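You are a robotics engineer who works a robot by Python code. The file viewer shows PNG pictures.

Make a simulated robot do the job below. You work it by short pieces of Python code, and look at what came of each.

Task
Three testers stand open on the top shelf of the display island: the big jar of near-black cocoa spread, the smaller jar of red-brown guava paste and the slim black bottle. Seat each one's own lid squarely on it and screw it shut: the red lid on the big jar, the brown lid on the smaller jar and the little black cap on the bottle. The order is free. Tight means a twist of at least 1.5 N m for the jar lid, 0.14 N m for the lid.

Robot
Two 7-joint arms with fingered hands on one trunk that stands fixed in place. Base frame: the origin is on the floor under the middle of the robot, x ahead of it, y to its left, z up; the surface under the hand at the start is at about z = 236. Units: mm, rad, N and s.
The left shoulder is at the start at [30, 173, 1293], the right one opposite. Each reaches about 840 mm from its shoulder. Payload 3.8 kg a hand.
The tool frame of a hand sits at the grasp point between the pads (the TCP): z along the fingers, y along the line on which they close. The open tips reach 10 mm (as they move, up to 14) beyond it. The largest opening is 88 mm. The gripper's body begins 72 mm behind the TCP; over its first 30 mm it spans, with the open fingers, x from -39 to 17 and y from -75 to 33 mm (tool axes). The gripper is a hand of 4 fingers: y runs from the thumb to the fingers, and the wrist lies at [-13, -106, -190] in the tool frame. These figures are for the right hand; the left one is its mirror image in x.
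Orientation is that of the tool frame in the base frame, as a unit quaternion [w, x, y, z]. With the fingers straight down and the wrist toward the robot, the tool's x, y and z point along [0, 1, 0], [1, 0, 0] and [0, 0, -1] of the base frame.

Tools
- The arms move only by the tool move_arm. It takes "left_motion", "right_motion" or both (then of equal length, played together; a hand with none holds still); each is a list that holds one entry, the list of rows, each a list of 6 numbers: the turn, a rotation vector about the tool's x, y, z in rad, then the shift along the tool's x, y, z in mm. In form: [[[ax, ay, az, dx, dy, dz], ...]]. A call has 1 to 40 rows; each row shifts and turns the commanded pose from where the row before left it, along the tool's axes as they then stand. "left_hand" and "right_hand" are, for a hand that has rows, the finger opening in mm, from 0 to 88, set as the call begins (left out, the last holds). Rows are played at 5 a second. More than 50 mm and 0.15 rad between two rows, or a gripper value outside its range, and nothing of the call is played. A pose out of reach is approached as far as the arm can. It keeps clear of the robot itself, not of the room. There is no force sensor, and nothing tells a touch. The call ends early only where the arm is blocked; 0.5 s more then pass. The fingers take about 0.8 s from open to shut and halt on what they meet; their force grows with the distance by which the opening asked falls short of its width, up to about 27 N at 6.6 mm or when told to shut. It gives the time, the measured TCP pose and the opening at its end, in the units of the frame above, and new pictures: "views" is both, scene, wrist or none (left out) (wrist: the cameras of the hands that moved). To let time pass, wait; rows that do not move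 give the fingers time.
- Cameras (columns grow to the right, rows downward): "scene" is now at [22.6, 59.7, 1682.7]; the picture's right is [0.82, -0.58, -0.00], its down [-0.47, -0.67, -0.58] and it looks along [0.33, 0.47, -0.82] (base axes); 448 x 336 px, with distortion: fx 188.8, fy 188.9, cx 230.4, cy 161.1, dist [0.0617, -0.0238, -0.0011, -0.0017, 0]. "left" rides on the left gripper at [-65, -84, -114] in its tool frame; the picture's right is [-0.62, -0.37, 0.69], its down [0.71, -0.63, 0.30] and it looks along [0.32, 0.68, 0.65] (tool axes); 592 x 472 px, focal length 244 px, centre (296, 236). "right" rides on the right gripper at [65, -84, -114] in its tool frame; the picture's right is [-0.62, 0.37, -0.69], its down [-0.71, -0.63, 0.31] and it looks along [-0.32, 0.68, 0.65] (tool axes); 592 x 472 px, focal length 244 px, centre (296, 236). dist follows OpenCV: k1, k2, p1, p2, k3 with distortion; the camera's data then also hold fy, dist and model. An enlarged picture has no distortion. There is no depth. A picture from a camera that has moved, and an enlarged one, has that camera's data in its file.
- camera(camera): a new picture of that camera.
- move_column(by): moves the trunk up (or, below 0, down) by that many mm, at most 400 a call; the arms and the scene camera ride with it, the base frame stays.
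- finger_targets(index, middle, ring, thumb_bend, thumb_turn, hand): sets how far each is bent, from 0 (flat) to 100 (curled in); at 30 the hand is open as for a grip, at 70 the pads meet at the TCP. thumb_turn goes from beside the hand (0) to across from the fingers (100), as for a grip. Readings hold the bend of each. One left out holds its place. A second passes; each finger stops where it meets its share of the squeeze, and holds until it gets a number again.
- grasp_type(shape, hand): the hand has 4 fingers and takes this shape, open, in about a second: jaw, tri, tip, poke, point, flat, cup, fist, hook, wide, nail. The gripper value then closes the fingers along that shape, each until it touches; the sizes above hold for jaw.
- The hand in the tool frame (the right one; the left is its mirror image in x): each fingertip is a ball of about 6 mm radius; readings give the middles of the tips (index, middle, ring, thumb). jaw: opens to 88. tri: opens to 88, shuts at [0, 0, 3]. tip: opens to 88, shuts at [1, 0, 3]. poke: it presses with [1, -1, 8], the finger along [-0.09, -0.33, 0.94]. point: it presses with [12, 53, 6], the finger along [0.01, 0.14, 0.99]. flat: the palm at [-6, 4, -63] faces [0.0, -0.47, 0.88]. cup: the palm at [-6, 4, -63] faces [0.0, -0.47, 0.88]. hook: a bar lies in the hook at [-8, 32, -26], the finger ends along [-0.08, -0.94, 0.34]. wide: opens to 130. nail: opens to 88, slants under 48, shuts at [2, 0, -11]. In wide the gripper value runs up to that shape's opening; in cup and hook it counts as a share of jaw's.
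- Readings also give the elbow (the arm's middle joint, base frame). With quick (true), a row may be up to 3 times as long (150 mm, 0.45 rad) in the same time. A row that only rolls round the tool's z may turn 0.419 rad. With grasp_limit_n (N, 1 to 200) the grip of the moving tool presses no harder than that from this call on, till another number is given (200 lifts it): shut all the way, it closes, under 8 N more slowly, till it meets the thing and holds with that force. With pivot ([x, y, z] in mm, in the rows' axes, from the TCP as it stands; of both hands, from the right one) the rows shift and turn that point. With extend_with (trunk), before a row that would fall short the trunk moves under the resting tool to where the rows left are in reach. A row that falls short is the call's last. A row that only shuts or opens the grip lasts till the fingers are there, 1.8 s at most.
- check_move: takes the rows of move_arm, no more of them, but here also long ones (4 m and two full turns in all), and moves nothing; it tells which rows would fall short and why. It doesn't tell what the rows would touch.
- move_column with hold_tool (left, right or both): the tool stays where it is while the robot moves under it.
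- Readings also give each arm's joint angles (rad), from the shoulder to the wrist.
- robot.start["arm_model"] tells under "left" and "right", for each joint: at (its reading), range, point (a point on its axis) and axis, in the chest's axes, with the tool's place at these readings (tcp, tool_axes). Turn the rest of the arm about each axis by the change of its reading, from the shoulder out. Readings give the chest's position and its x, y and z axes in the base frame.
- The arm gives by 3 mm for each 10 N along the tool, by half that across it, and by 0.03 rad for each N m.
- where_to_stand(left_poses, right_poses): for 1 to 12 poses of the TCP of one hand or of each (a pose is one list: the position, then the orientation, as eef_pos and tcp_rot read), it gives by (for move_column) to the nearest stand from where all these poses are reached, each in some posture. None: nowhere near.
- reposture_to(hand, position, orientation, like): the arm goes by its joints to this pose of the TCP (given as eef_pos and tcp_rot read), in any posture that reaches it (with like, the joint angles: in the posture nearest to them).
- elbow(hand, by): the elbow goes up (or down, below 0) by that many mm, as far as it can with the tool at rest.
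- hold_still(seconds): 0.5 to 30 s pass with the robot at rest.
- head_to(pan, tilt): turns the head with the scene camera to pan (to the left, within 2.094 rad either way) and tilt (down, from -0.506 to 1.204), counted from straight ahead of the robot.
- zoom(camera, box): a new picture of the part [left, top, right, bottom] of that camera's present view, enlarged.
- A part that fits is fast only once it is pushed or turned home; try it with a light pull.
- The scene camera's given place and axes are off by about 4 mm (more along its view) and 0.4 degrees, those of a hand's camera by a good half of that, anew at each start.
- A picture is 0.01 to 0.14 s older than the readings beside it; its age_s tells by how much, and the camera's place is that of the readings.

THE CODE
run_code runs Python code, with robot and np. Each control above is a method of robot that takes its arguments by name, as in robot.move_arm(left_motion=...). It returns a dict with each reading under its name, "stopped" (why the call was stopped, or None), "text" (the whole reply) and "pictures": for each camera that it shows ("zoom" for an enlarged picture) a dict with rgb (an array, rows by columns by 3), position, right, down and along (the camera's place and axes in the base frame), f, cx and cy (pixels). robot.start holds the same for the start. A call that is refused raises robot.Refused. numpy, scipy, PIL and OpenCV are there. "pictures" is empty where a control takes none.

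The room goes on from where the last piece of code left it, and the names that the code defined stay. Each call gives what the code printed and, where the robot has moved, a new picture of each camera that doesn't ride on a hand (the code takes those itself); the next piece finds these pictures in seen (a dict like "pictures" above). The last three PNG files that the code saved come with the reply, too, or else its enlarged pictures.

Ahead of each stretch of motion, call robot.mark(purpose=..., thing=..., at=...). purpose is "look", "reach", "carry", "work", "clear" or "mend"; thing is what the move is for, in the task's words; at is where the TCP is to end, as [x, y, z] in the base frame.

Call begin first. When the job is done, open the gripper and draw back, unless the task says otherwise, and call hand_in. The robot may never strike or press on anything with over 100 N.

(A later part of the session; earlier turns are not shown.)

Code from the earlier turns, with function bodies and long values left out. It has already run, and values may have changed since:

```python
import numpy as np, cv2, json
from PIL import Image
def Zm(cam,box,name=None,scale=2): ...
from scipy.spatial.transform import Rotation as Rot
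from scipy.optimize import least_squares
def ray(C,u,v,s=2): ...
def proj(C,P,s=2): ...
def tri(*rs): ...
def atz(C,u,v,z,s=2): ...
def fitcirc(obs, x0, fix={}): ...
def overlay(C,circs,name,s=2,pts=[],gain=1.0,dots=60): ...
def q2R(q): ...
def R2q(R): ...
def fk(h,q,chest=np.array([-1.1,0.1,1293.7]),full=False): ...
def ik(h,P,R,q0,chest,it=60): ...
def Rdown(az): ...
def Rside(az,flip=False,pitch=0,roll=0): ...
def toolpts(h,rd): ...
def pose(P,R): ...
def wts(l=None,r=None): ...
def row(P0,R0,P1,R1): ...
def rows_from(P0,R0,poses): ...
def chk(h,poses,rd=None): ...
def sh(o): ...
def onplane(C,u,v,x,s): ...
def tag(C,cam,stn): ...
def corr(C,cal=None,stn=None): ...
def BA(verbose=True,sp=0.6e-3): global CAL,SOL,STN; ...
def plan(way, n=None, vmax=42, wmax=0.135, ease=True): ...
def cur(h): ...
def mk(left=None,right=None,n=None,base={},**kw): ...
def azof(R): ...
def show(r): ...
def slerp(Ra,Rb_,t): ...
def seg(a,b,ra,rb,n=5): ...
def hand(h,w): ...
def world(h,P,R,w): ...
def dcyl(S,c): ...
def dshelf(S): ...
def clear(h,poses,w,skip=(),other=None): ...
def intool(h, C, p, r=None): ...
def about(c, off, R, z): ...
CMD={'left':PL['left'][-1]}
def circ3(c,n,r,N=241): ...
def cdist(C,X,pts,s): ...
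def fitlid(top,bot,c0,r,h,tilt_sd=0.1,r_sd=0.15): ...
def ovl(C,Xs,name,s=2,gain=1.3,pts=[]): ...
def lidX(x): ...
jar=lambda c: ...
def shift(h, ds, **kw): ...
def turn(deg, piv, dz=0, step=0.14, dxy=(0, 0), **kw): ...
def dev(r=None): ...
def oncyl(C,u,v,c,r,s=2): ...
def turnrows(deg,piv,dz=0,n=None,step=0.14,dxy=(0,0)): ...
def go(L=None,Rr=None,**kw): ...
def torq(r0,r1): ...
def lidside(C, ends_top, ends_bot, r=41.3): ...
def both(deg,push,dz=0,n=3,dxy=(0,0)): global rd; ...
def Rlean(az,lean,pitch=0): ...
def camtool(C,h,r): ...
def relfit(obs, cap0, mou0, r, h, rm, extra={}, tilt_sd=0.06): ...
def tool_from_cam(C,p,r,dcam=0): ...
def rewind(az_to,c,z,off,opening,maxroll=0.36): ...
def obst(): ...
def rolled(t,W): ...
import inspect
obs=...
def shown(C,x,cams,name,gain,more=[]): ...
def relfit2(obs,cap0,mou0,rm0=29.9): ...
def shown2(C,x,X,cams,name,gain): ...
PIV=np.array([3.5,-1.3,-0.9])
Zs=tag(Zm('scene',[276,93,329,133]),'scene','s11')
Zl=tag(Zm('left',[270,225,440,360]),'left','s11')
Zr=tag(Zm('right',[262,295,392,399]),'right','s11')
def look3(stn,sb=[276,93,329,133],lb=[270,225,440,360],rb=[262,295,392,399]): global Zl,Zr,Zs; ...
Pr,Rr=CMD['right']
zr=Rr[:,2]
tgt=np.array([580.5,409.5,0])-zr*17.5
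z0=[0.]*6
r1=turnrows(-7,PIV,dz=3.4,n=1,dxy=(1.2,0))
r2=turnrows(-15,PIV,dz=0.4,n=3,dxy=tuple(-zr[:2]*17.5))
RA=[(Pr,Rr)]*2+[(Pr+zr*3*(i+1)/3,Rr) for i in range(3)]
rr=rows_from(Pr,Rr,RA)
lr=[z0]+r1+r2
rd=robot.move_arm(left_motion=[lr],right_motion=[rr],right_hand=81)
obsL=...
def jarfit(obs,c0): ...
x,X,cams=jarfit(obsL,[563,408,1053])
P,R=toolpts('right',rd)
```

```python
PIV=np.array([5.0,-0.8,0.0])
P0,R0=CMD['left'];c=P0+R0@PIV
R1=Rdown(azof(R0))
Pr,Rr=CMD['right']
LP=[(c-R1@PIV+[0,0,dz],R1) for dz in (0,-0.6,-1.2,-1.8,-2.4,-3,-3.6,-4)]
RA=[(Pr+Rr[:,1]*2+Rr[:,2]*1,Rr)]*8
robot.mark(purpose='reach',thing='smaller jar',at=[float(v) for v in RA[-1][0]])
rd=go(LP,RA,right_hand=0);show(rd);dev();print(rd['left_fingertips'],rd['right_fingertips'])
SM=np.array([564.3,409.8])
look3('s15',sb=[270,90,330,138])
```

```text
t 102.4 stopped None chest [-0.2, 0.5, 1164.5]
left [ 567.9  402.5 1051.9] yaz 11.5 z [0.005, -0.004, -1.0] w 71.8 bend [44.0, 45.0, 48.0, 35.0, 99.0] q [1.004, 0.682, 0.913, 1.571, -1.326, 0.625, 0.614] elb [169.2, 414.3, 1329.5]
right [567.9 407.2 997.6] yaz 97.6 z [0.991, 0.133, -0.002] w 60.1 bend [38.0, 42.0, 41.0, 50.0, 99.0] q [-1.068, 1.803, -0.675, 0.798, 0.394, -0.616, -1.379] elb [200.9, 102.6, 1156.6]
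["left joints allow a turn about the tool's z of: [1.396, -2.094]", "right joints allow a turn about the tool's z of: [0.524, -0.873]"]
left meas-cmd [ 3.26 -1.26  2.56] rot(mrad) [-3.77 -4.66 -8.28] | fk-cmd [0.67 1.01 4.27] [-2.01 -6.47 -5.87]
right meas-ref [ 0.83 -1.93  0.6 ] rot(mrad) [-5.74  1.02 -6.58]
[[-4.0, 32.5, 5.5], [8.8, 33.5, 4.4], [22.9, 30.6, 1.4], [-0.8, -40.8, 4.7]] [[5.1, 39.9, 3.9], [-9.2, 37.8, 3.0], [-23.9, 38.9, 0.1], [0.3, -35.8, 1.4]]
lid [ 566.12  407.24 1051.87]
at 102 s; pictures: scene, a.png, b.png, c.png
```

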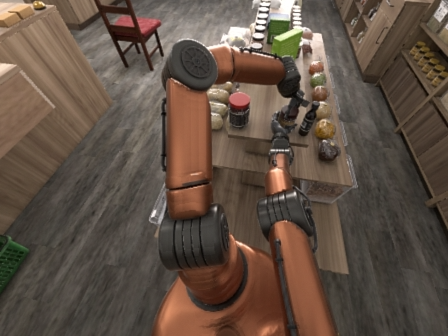

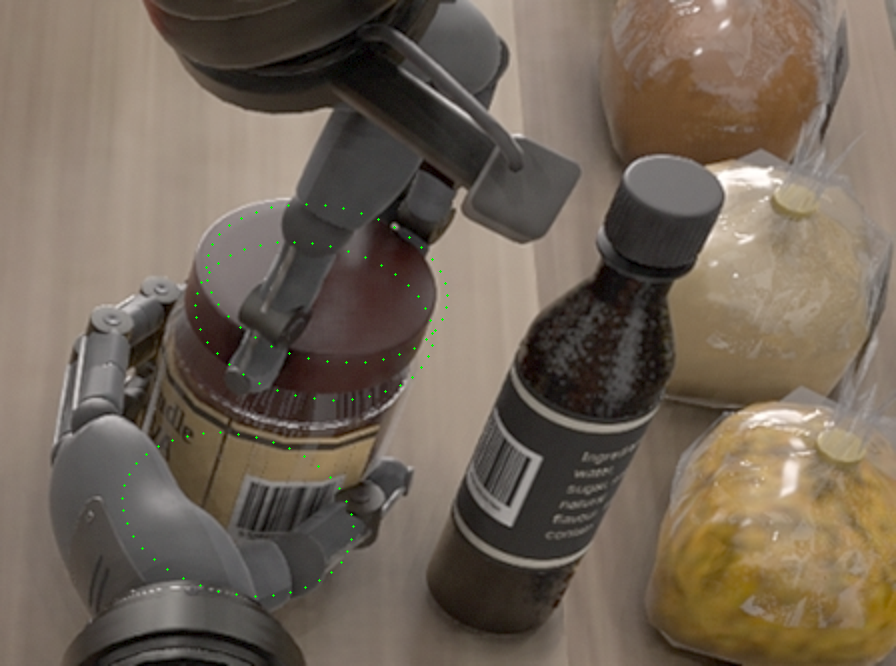

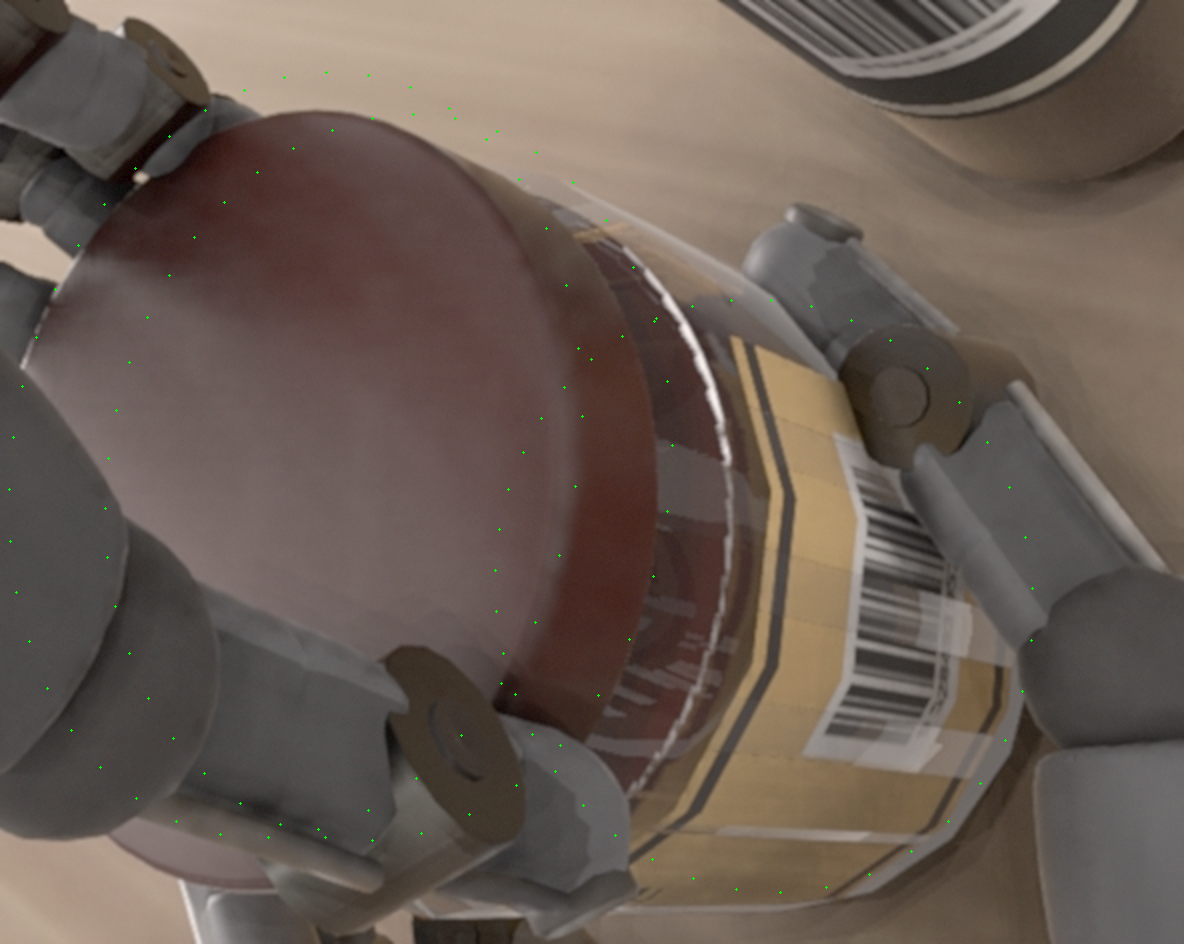

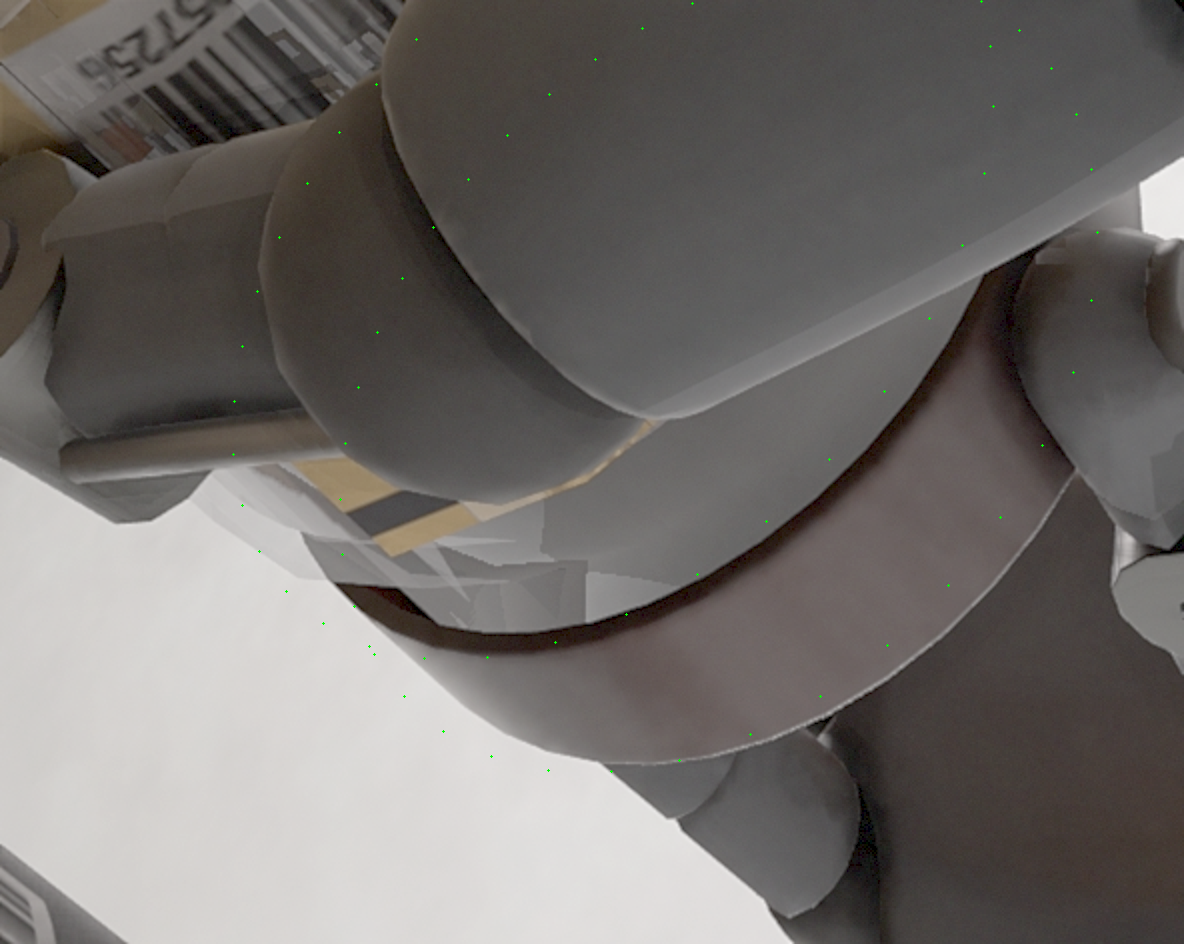

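```python
HIST=[]
def rec():
    P,R=toolpts('left',rd);e=1000*Rot.from_matrix(R@CMD['left'][1].T).as_rotvec()
    Pf,Rf_=fk('left',rd['left_joint angles'],np.array(rd['chest position']));ef=1000*Rot.from_matrix(Rf_@CMD['left'][1].T).as_rotvec()
    Pr_,Rr_=toolpts('right',rd);er=1000*Rot.from_matrix(Rr_@CMD['right'][1].T).as_rotvec()
    HIST.append((rd['time'],round(azof(CMD['left'][1]),1),round(e[2],1),round(ef[2],1),round(er[2],1),rd['left_fingertips'][3][0],rd['left_bend'],Zl,Zs))
    print('torque L %.2f (fk %.2f) R %.2f'%((e[2]+7)/30,(ef[2]+7)/30,-(er[2]+6)/30))
rec()
lr=turnrows(20,PIV,dz=-0.8,n=5,dxy=(0.6,0))
robot.mark(purpose='work',thing='brown lid',at=[float(v) for v in CMD['left'][0]])
rd=robot.move_arm(left_motion=[lr]);show(rd);dev();print(rd['left_fingertips'],rd['right_fingertips'])
look3('s16',sb=[270,90,330,138]);rec()
```

```text
torque L -0.04 (fk 0.04) R 0.02
t 104.0 stopped None chest [-0.4, 0.3, 1164.2]
left [ 566.2  403.4 1052. ] yaz -7.1 z [0.007, -0.002, -1.0] w 71.3 bend [44.0, 46.0, 49.0, 34.0, 95.0] q [1.126, 0.822, 1.129, 1.473, -1.126, 0.709, 0.031] elb [163.1, 439.5, 1291.0]
right [568.8 406.5 997.6] yaz 96.6 z [0.993, 0.116, -0.003] w 60.0 bend [38.0, 42.0, 41.0, 50.0, 99.0] q [-1.072, 1.806, -0.675, 0.792, 0.436, -0.607, -1.41] elb [198.2, 107.0, 1158.5]
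["left joints allow a turn about the tool's z of: [1.047, -2.443]"]
left meas-cmd [ 2.69 -0.02  3.46] rot(mrad) [-1.9  -6.95 15.28] | fk-cmd [1.03 0.33 4.07] [-3.19 -4.92 15.95]
right meas-ref [ 1.73 -2.63  0.6 ] rot(mrad) [ -5.84   2.43 -23.61]
[[-4.2, 32.2, 5.6], [10.6, 32.0, 4.5], [22.5, 29.7, -0.4], [-9.0, -40.2, 4.2]] [[5.1, 39.9, 3.9], [-9.3, 37.9, 4.4], [-23.9, 38.9, 0.1], [0.3, -35.8, 1.4]]
lid [ 566.03  408.46 1051.99]
torque L 0.74 (fk 0.77) R 0.59
at 104 s; pictures: scene, a.png, b.png, c.png
```

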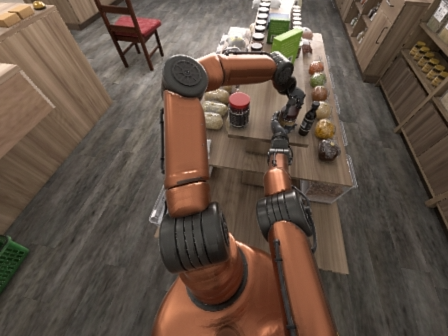

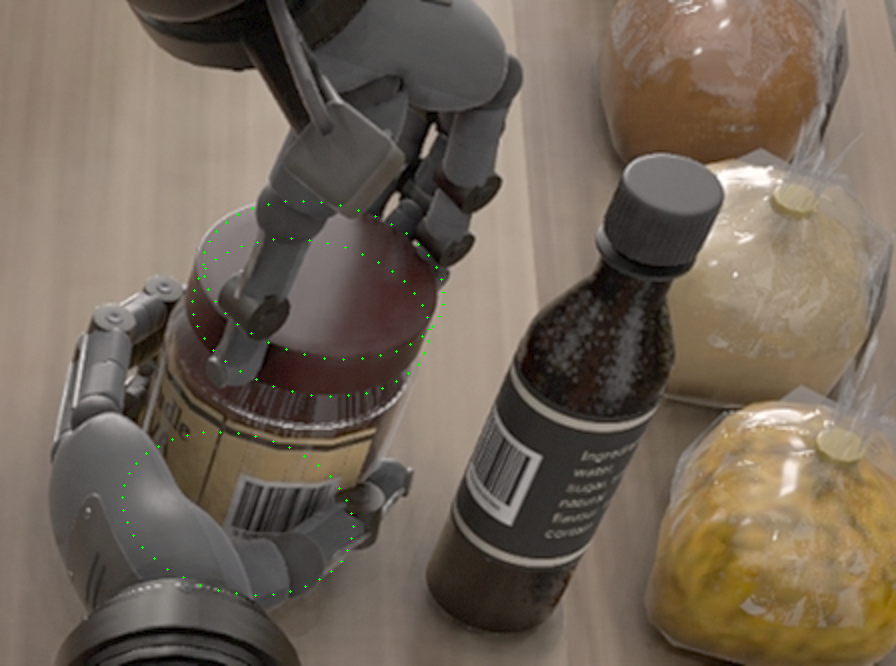

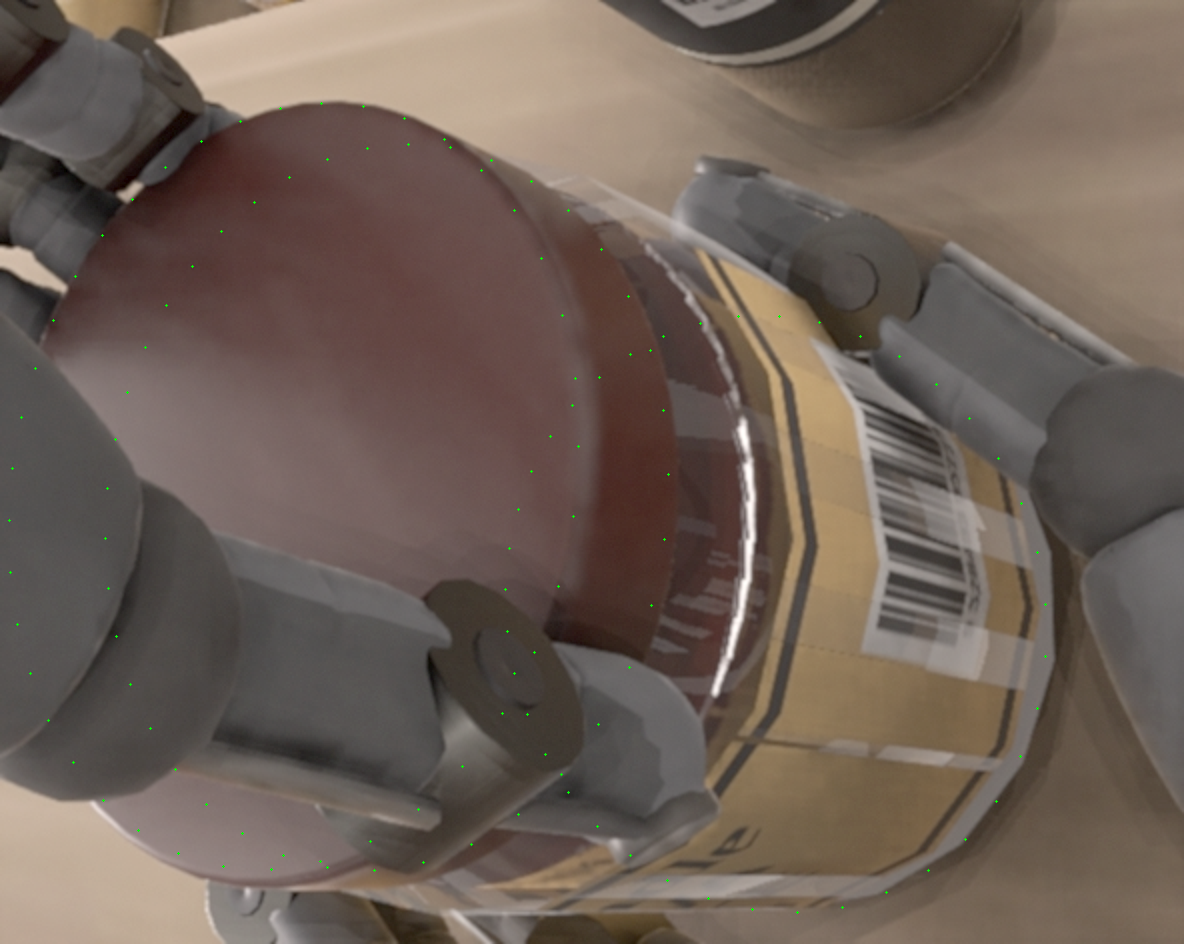

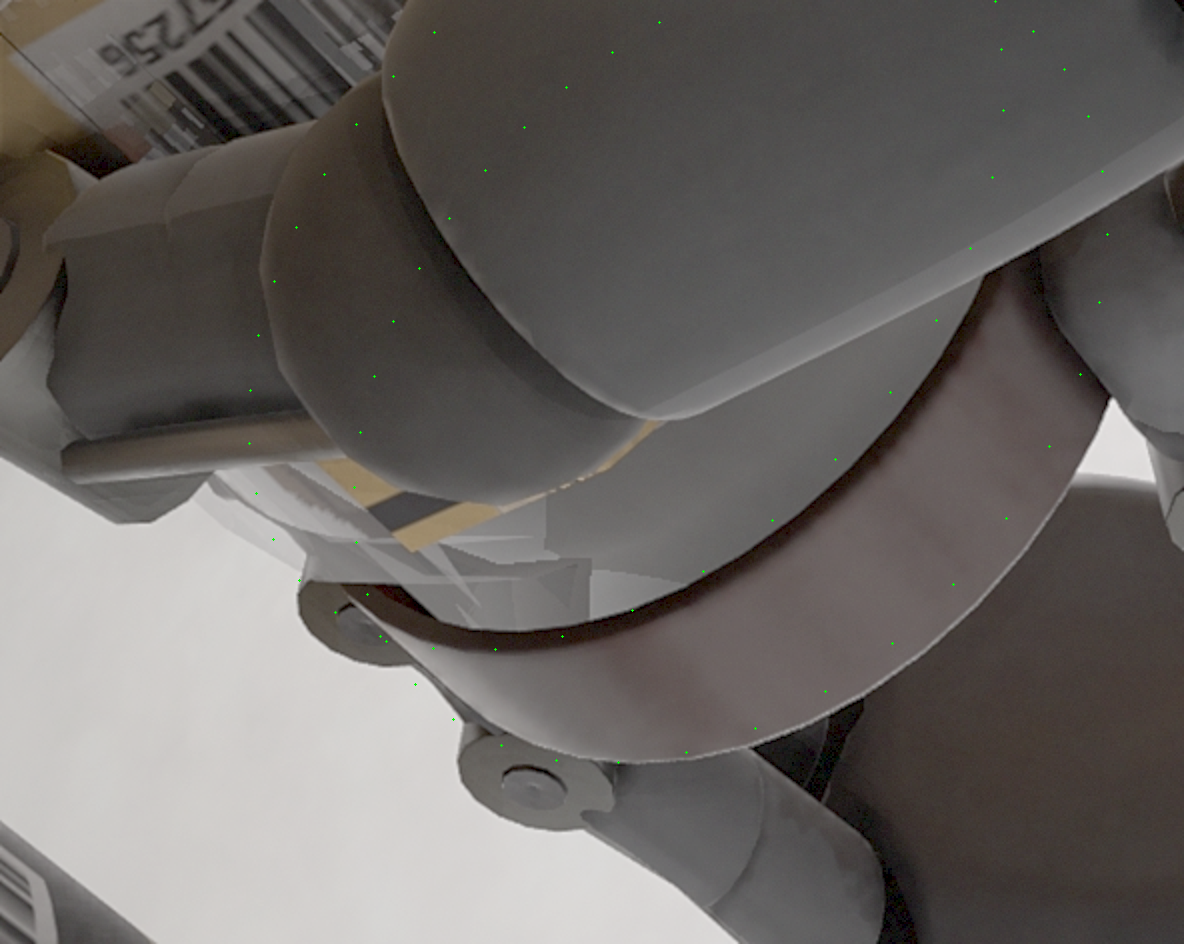

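```python
lr=turnrows(12,PIV,dz=-0.3,n=4,dxy=(0.5,0))
rd=robot.move_arm(left_motion=[lr]);show(rd);dev();print(rd['left_fingertips'],rd['right_fingertips'])
look3('s17',sb=[270,90,330,138]);rec()
P0,R0=CMD['left'];c=P0+R0@PIV
for a in range(-60,-10,10):
    Ri=Rot.from_euler('z',a-azof(R0),degrees=True).as_matrix()@R0
    print(a,[clear('left',[(c-Ri@PIV+[1,0,3.5],Ri)],w,skip=('small','shelf','big'),other=[CMD['right']]) for w in (64,78)])
```

```text
t 105.2 stopped None chest [-0.4, 0.8, 1164.2]
left [ 562.5  403.7 1051.4] yaz -18.6 z [0.004, -0.009, -1.0] w 71.0 bend [44.0, 46.0, 50.0, 34.0, 98.0] q [1.15, 0.915, 1.234, 1.386, -1.021, 0.824, -0.297] elb [168.4, 453.4, 1260.7]
right [570.8 406.3 998.7] yaz 96.2 z [0.994, 0.107, -0.006] w 56.5 bend [38.0, 42.0, 41.0, 50.0, 99.0] q [-1.068, 1.81, -0.677, 0.78, 0.452, -0.597, -1.426] elb [197.6, 105.7, 1155.6]
["left joints allow a turn about the tool's z of: [0.873, -2.618]"]
left meas-cmd [-0.46  0.19  3.16] rot(mrad) [-9.34 -4.1  23.79] | fk-cmd [ 0.19 -1.15  4.37] [-10.08  -4.94  20.26]
right meas-ref [ 3.73 -2.83  1.7 ] rot(mrad) [ -8.86   5.05 -32.08]
[[-5.7, 30.7, 6.2], [9.0, 31.4, 3.9], [22.6, 29.4, 0.2], [-5.3, -42.1, 2.5]] [[4.9, 40.8, 4.1], [-9.3, 37.9, 4.4], [-23.9, 38.9, 0.1], [-0.4, -31.1, 2.3]]
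lid [ 563.34  408.69 1051.36]
torque L 1.03 (fk 0.91) R 0.87
-60 [{'bottle': (11.9, 'fing', 0), 'other': (16.6, 'thumb', 0)}, {'bottle': (5.0, 'fing', 0), 'other': (14.8, 'thumb', 0)}]
-50 [{'bottle': (10.9, 'fing', 0), 'other': (15.7, 'thumb', 0)}, {'bottle': (3.9, 'fing', 0), 'other': (13.4, 'thumb', 0)}]
-40 [{'bottle': (10.9, 'fing', 0), 'other': (15.8, 'thumb', 0)}, {'bottle': (4.6, 'fing', 0), 'other': (12.8, 'thumb', 0)}]
-30 [{'bottle': (13.2, 'fing', 0), 'other': (16.7, 'thumb', 0)}, {'bottle': (8.5, 'fing', 0), 'other': (13.5, 'thumb', 0)}]
-20 [{'bottle': (17.4, 'fing', 0), 'other': (18.5, 'thumb', 0)}, {'bottle': (14.6, 'fing', 0), 'other': (14.5, 'thumb', 0)}]
at 105 s; pictures: scene, a.png, b.png, c.png
```

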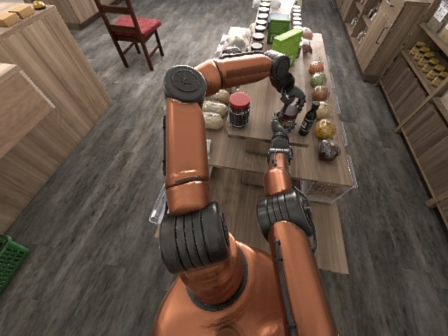

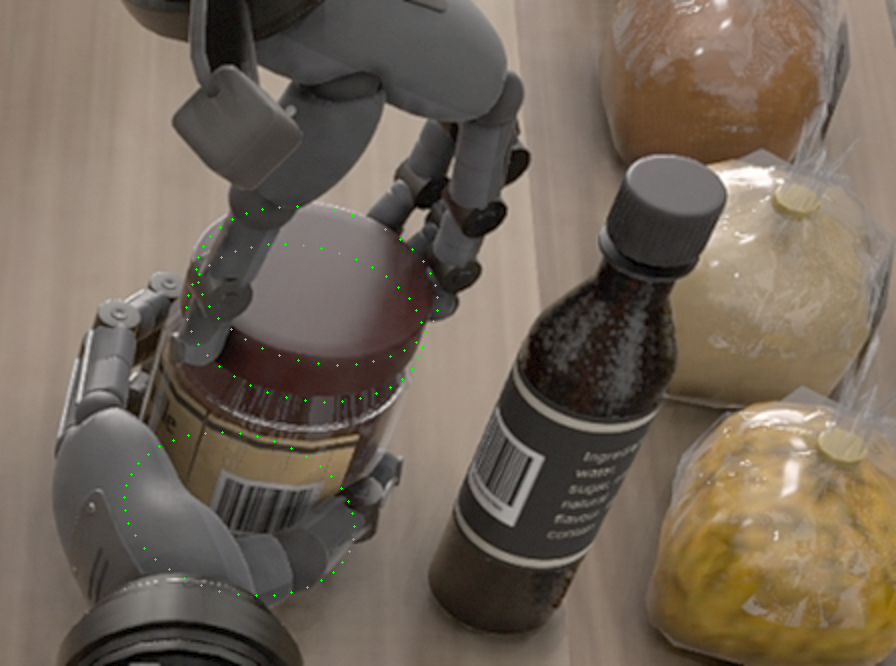

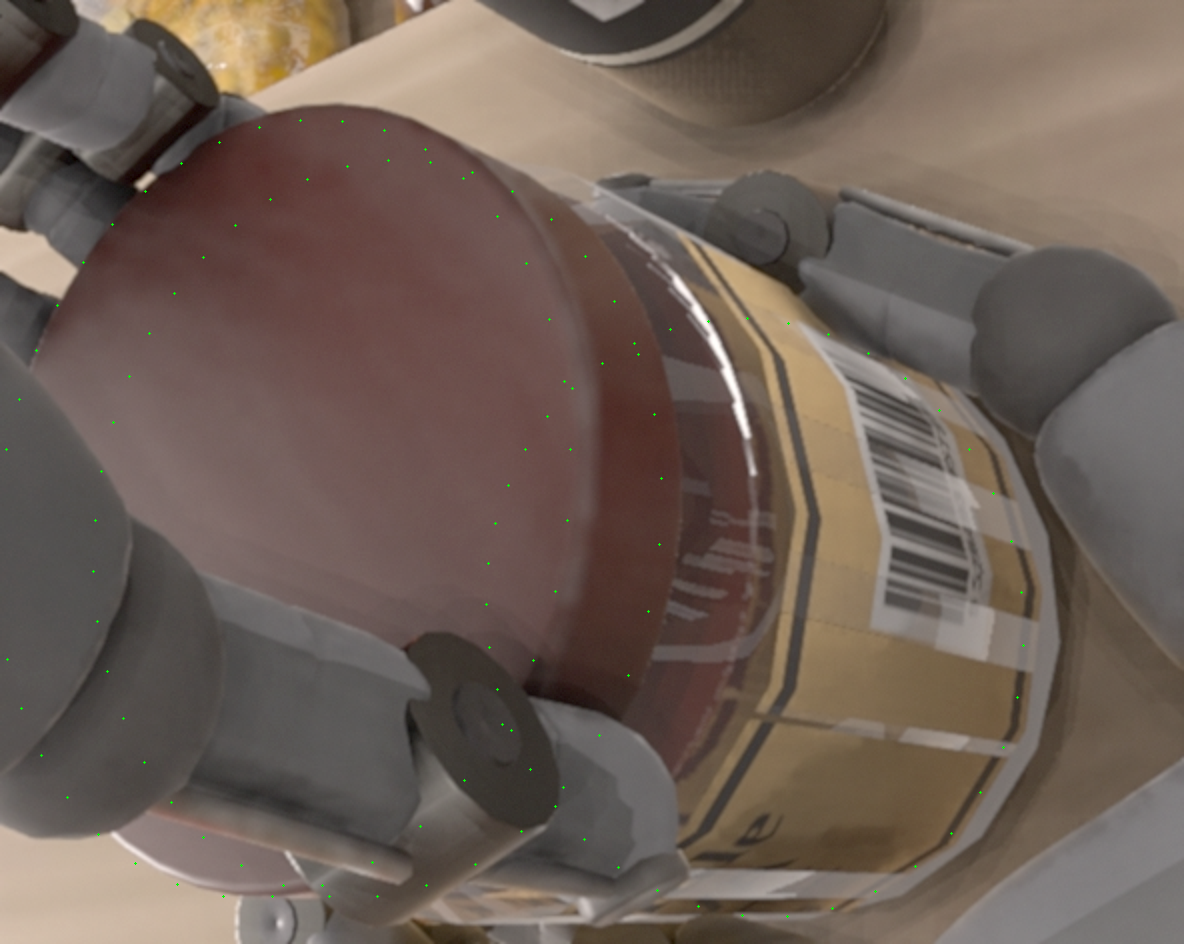

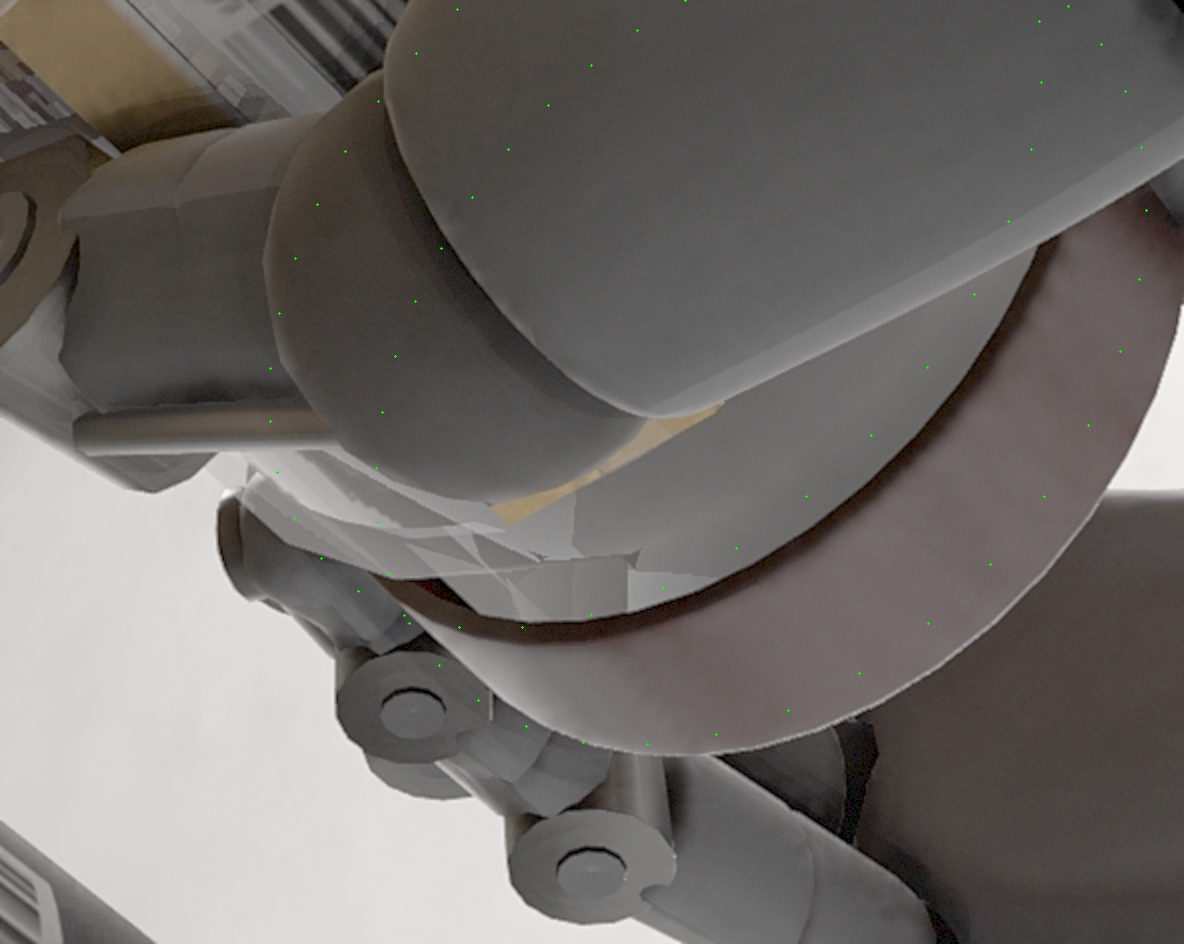

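```python
Lf=tag(robot.camera(camera='left')['pictures']['left'],'left','s17')
Zq=tag(Zm('left',[330,230,570,422],'a.png'),'left','s17')
Zs2=tag(Zm('scene',[266,104,306,140]),'scene','s17')
Pr,Rr=toolpts('right',rd)
def grid(C,name,gain=1.5,xs=0):
    D=corr(C);s=2
    im=np.array(Image.fromarray(C['rgb']).resize((C['rgb'].shape[1]*s,C['rgb'].shape[0]*s),Image.BICUBIC));im=(255*(im/255.)**(1/gain)).astype(np.uint8).copy()
    for y in range(-60,61,10):
        for z in range(-80,21,10):
            u,v=proj(D,Pr+Rr@np.array([xs,y,z]),s)[0]
            cv2.circle(im,(int(u),int(v)),2,(0,255,0) if (y and z) else (255,0,0),-1)
            if y%20==0 and z%20==0: cv2.putText(im,'%d,%d'%(y,z),(int(u)+3,int(v)-3),0,0.4,(255,255,0),1)
    t=np.linspace(0,2*np.pi,90)
    for a in t:
        u,v=proj(D,Pr+Rr@np.array([xs,2+35.7*np.cos(a),-24+35.7*np.sin(a)]),s)[0];cv2.circle(im,(int(u),int(v)),1,(0,255,255),-1)
    Image.fromarray(im).save(name)
grid(Zq,'a.png');grid(Zs2,'b.png')
Zr2=tag(Zm('right',[220,160,480,368]),'right','s17');grid(Zr2,'c.png',2.2)
```

```text
at 105 s; pictures: a.png, b.png, c.png
```

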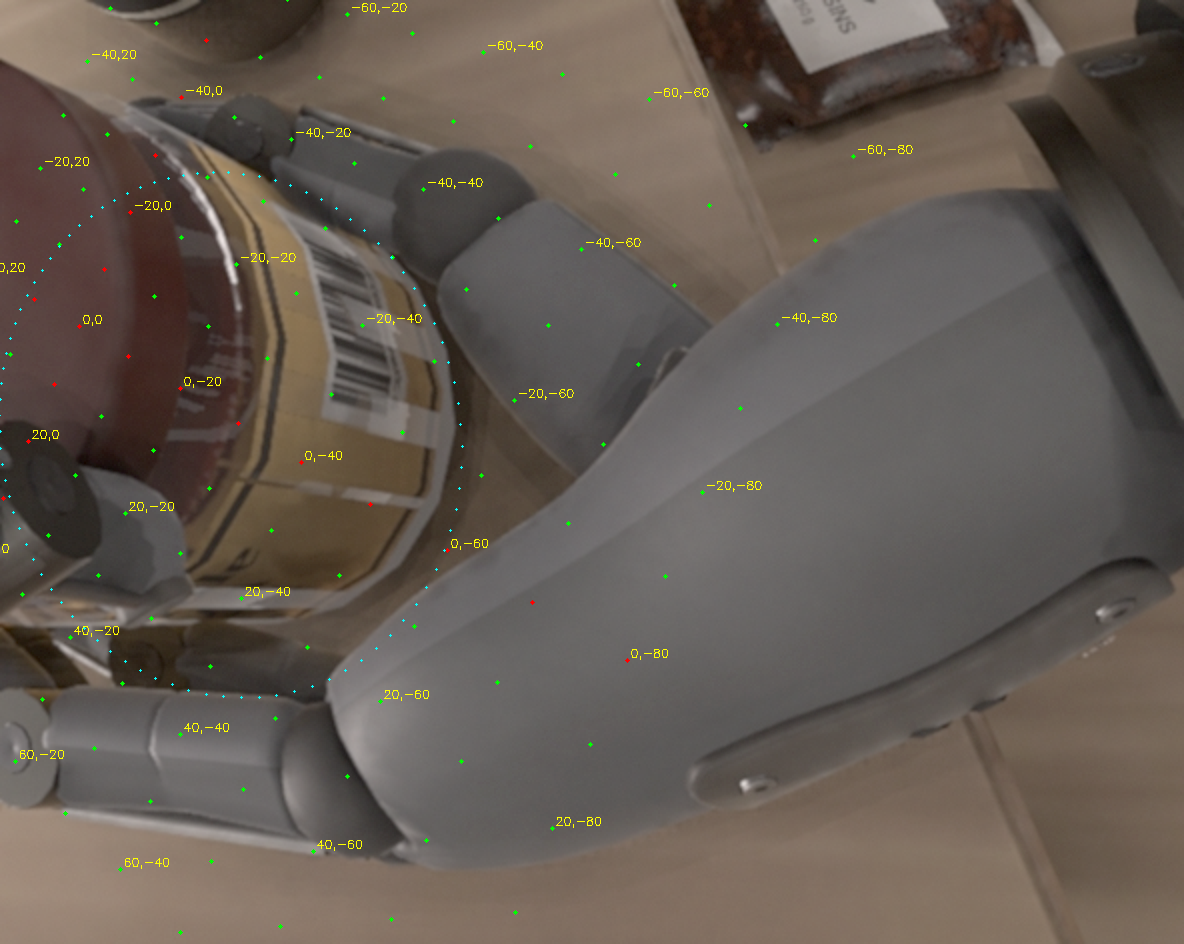

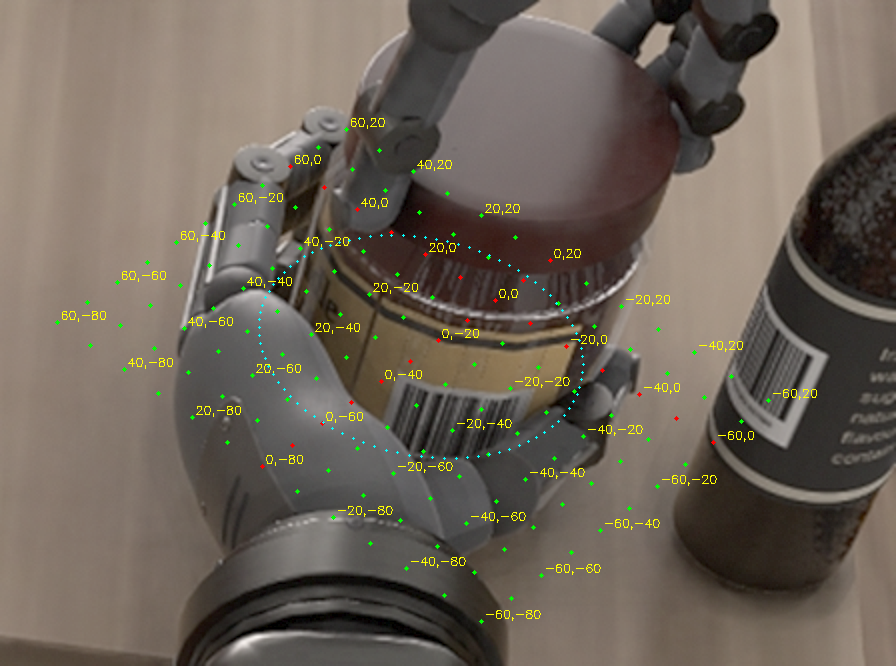

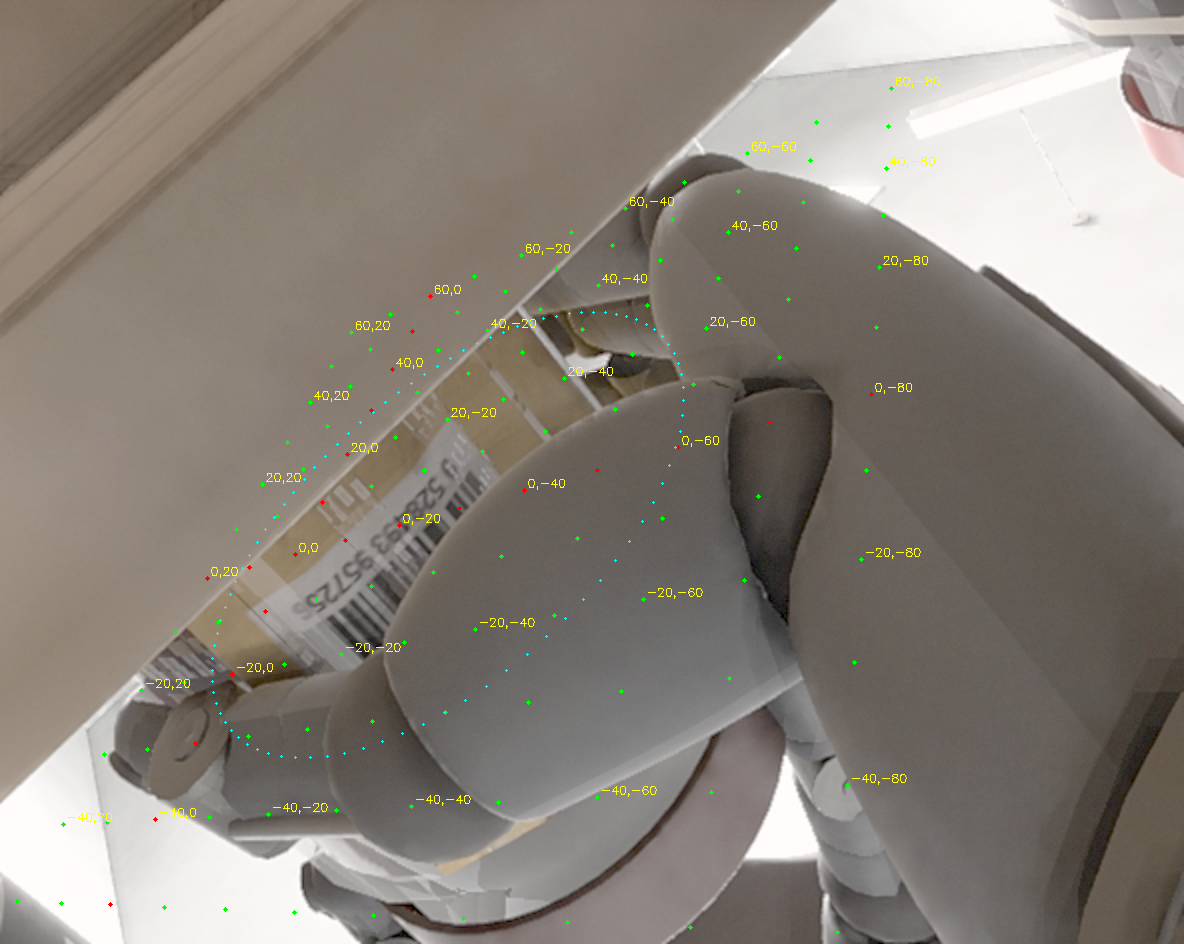

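```python
print('barcode corner at s10',oncyl(corr(obs[2][0]),203,490,np.array([579.5,409.3]),35.7),' now',oncyl(corr(Zs),222,470,np.array([563.5,409.2]),35.7))
Pr,Rr=CMD['right'];zr=Rr[:,2];yr=Rr[:,1]
Pn=Pr+zr*2+[0,0,-6]
jar=Pn+zr*(-21.5)+yr*1.5
print('right',Pn,'jar',jar)
print(clear('right',[(Pn,Rr)],82,skip=('small','big')))
for a in (10,0,-10,-20,-30,-40,-50):
    Ri=Rdown(a);Pi=about(jar[:2],PIV,Ri,1052)
    print(a,[clear('left',[(Pi,Ri)],w,skip=('small','shelf','big'),other=[(Pn,Rr)]) for w in (64,78)])
print(CMD['left'][0]+CMD['left'][1]@PIV, azof(CMD['left'][1]))
```

```text
barcode corner at s10 (array([ 547.9,  392.7, 1007.1]), -152.3)  now (array([ 529.8,  397.4, 1006.6]), -160.7)
right [569.05 409.41 991.  ] jar [547.55 407.91 991.  ]
{'bottle': (6.5, 'thumb', 0), 'shelf': (14.0, 'palm', 0)}
10 [{'bottle': (37.7, 'fing', 0), 'other': (18.0, 'thumb', 0)}, {'bottle': (37.3, 'fing', 0), 'other': (15.5, 'thumb', 0)}]
0 [{'bottle': (31.7, 'fing', 0), 'other': (16.7, 'thumb', 0)}, {'bottle': (30.0, 'fing', 0), 'other': (14.5, 'thumb', 0)}]
-10 [{'bottle': (26.6, 'fing', 0), 'other': (16.0, 'thumb', 0)}, {'bottle': (23.2, 'fing', 0), 'other': (14.2, 'thumb', 0)}]
-20 [{'bottle': (22.7, 'fing', 0), 'other': (16.1, 'thumb', 0)}, {'bottle': (17.6, 'fing', 0), 'other': (14.5, 'thumb', 0)}]
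-30 [{'bottle': (20.5, 'fing', 0), 'other': (15.6, 'thumb', 0)}, {'bottle': (14.2, 'fing', 0), 'other': (14.1, 'thumb', 0)}]
-40 [{'bottle': (20.6, 'fing', 0), 'other': (15.9, 'thumb', 0)}, {'bottle': (13.6, 'fing', 0), 'other': (15.5, 'thumb', 0)}]
-50 [{'bottle': (21.6, 'fing', 0), 'other': (16.7, 'thumb', 0)}, {'bottle': (14.6, 'fing', 0), 'other': (16.5, 'thumb', 0)}]
[ 563.91  408.48 1048.24] -20.007740832698246
at 105 s; pictures: none, as the robot has not moved
```

```python
Pr,Rr=CMD['right']
r1=turnrows(-10,PIV,dz=3.0,n=2)
r2=turnrows(-18,PIV,dz=0.6,n=4,dxy=(547.0-563.9,407.2-408.5))
RA=[(Pr+zr*1,Rr),(Pr+zr*2,Rr)]+[(Pr+zr*2+np.array([0,0,-6.])*(i+1)/4,Rr) for i in range(4)]
rr=rows_from(Pr,Rr,RA);CMD['right']=RA[-1]
lr=r1+r2
print(sh(robot.check_move(left_motion=[lr],right_motion=[rr])))
robot.mark(purpose='mend',thing='smaller jar',at=[float(v) for v in CMD['right'][0]])
rd=robot.move_arm(left_motion=[lr],right_motion=[rr],right_hand=82);show(rd);dev();print(rd['left_fingertips'],rd['right_fingertips'])
SM=np.array([547.5,408.0])
look3('s18',sb=[266,94,326,142],lb=[270,215,520,415])
Pr,Rr=toolpts('right',rd)
```

```text
['every row is in reach', 'left fingertips at the last pose, as now bent (base frame): [[581.0, 401.0, 1047.0], [580.0, 416.0, 1049.0], [576.0, 429.0, 1052.0], [509.0, 392.0, 1050.0]]']
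t 106.9 stopped None chest [-0.3, 1.1, 1164.9]
left [ 551.   402.  1053.8] yaz 7.3 z [0.006, -0.002, -1.0] w 72.5 bend [44.0, 44.0, 47.0, 35.0, 99.0] q [1.077, 0.661, 0.96, 1.628, -1.278, 0.59, 0.51] elb [153.6, 420.6, 1334.7]
right [567.6 410.  991.8] yaz 97.9 z [0.991, 0.137, 0.001] w 78.4 bend [33.0, 33.0, 33.0, 34.0, 97.0] q [-1.054, 1.829, -0.675, 0.757, 0.407, -0.613, -1.391] elb [199.8, 103.6, 1148.2]
["left joints allow a turn about the tool's z of: [1.571, -2.269]", "right joints allow a turn about the tool's z of: [0.524, -0.873]"]
left meas-cmd [ 2.5  -0.34  1.96] rot(mrad) [ -2.43  -5.84 -12.18] | fk-cmd [1.03 1.07 1.93] [-1.77 -6.23 -9.76]
right meas-ref [-1.45  0.59  0.8 ] rot(mrad) [-1.31 -1.51 -2.35]
[[-6.4, 33.2, 5.7], [7.4, 34.2, 3.6], [23.4, 31.3, -1.0], [1.2, -38.3, 4.4]] [[5.2, 48.5, 2.9], [-9.6, 47.3, 3.0], [-22.9, 47.5, -0.1], [-0.6, -47.5, 2.3]]
lid [ 549.57  406.86 1053.78]
at 107 s; pictures: scene, a.png, b.png, c.png
```

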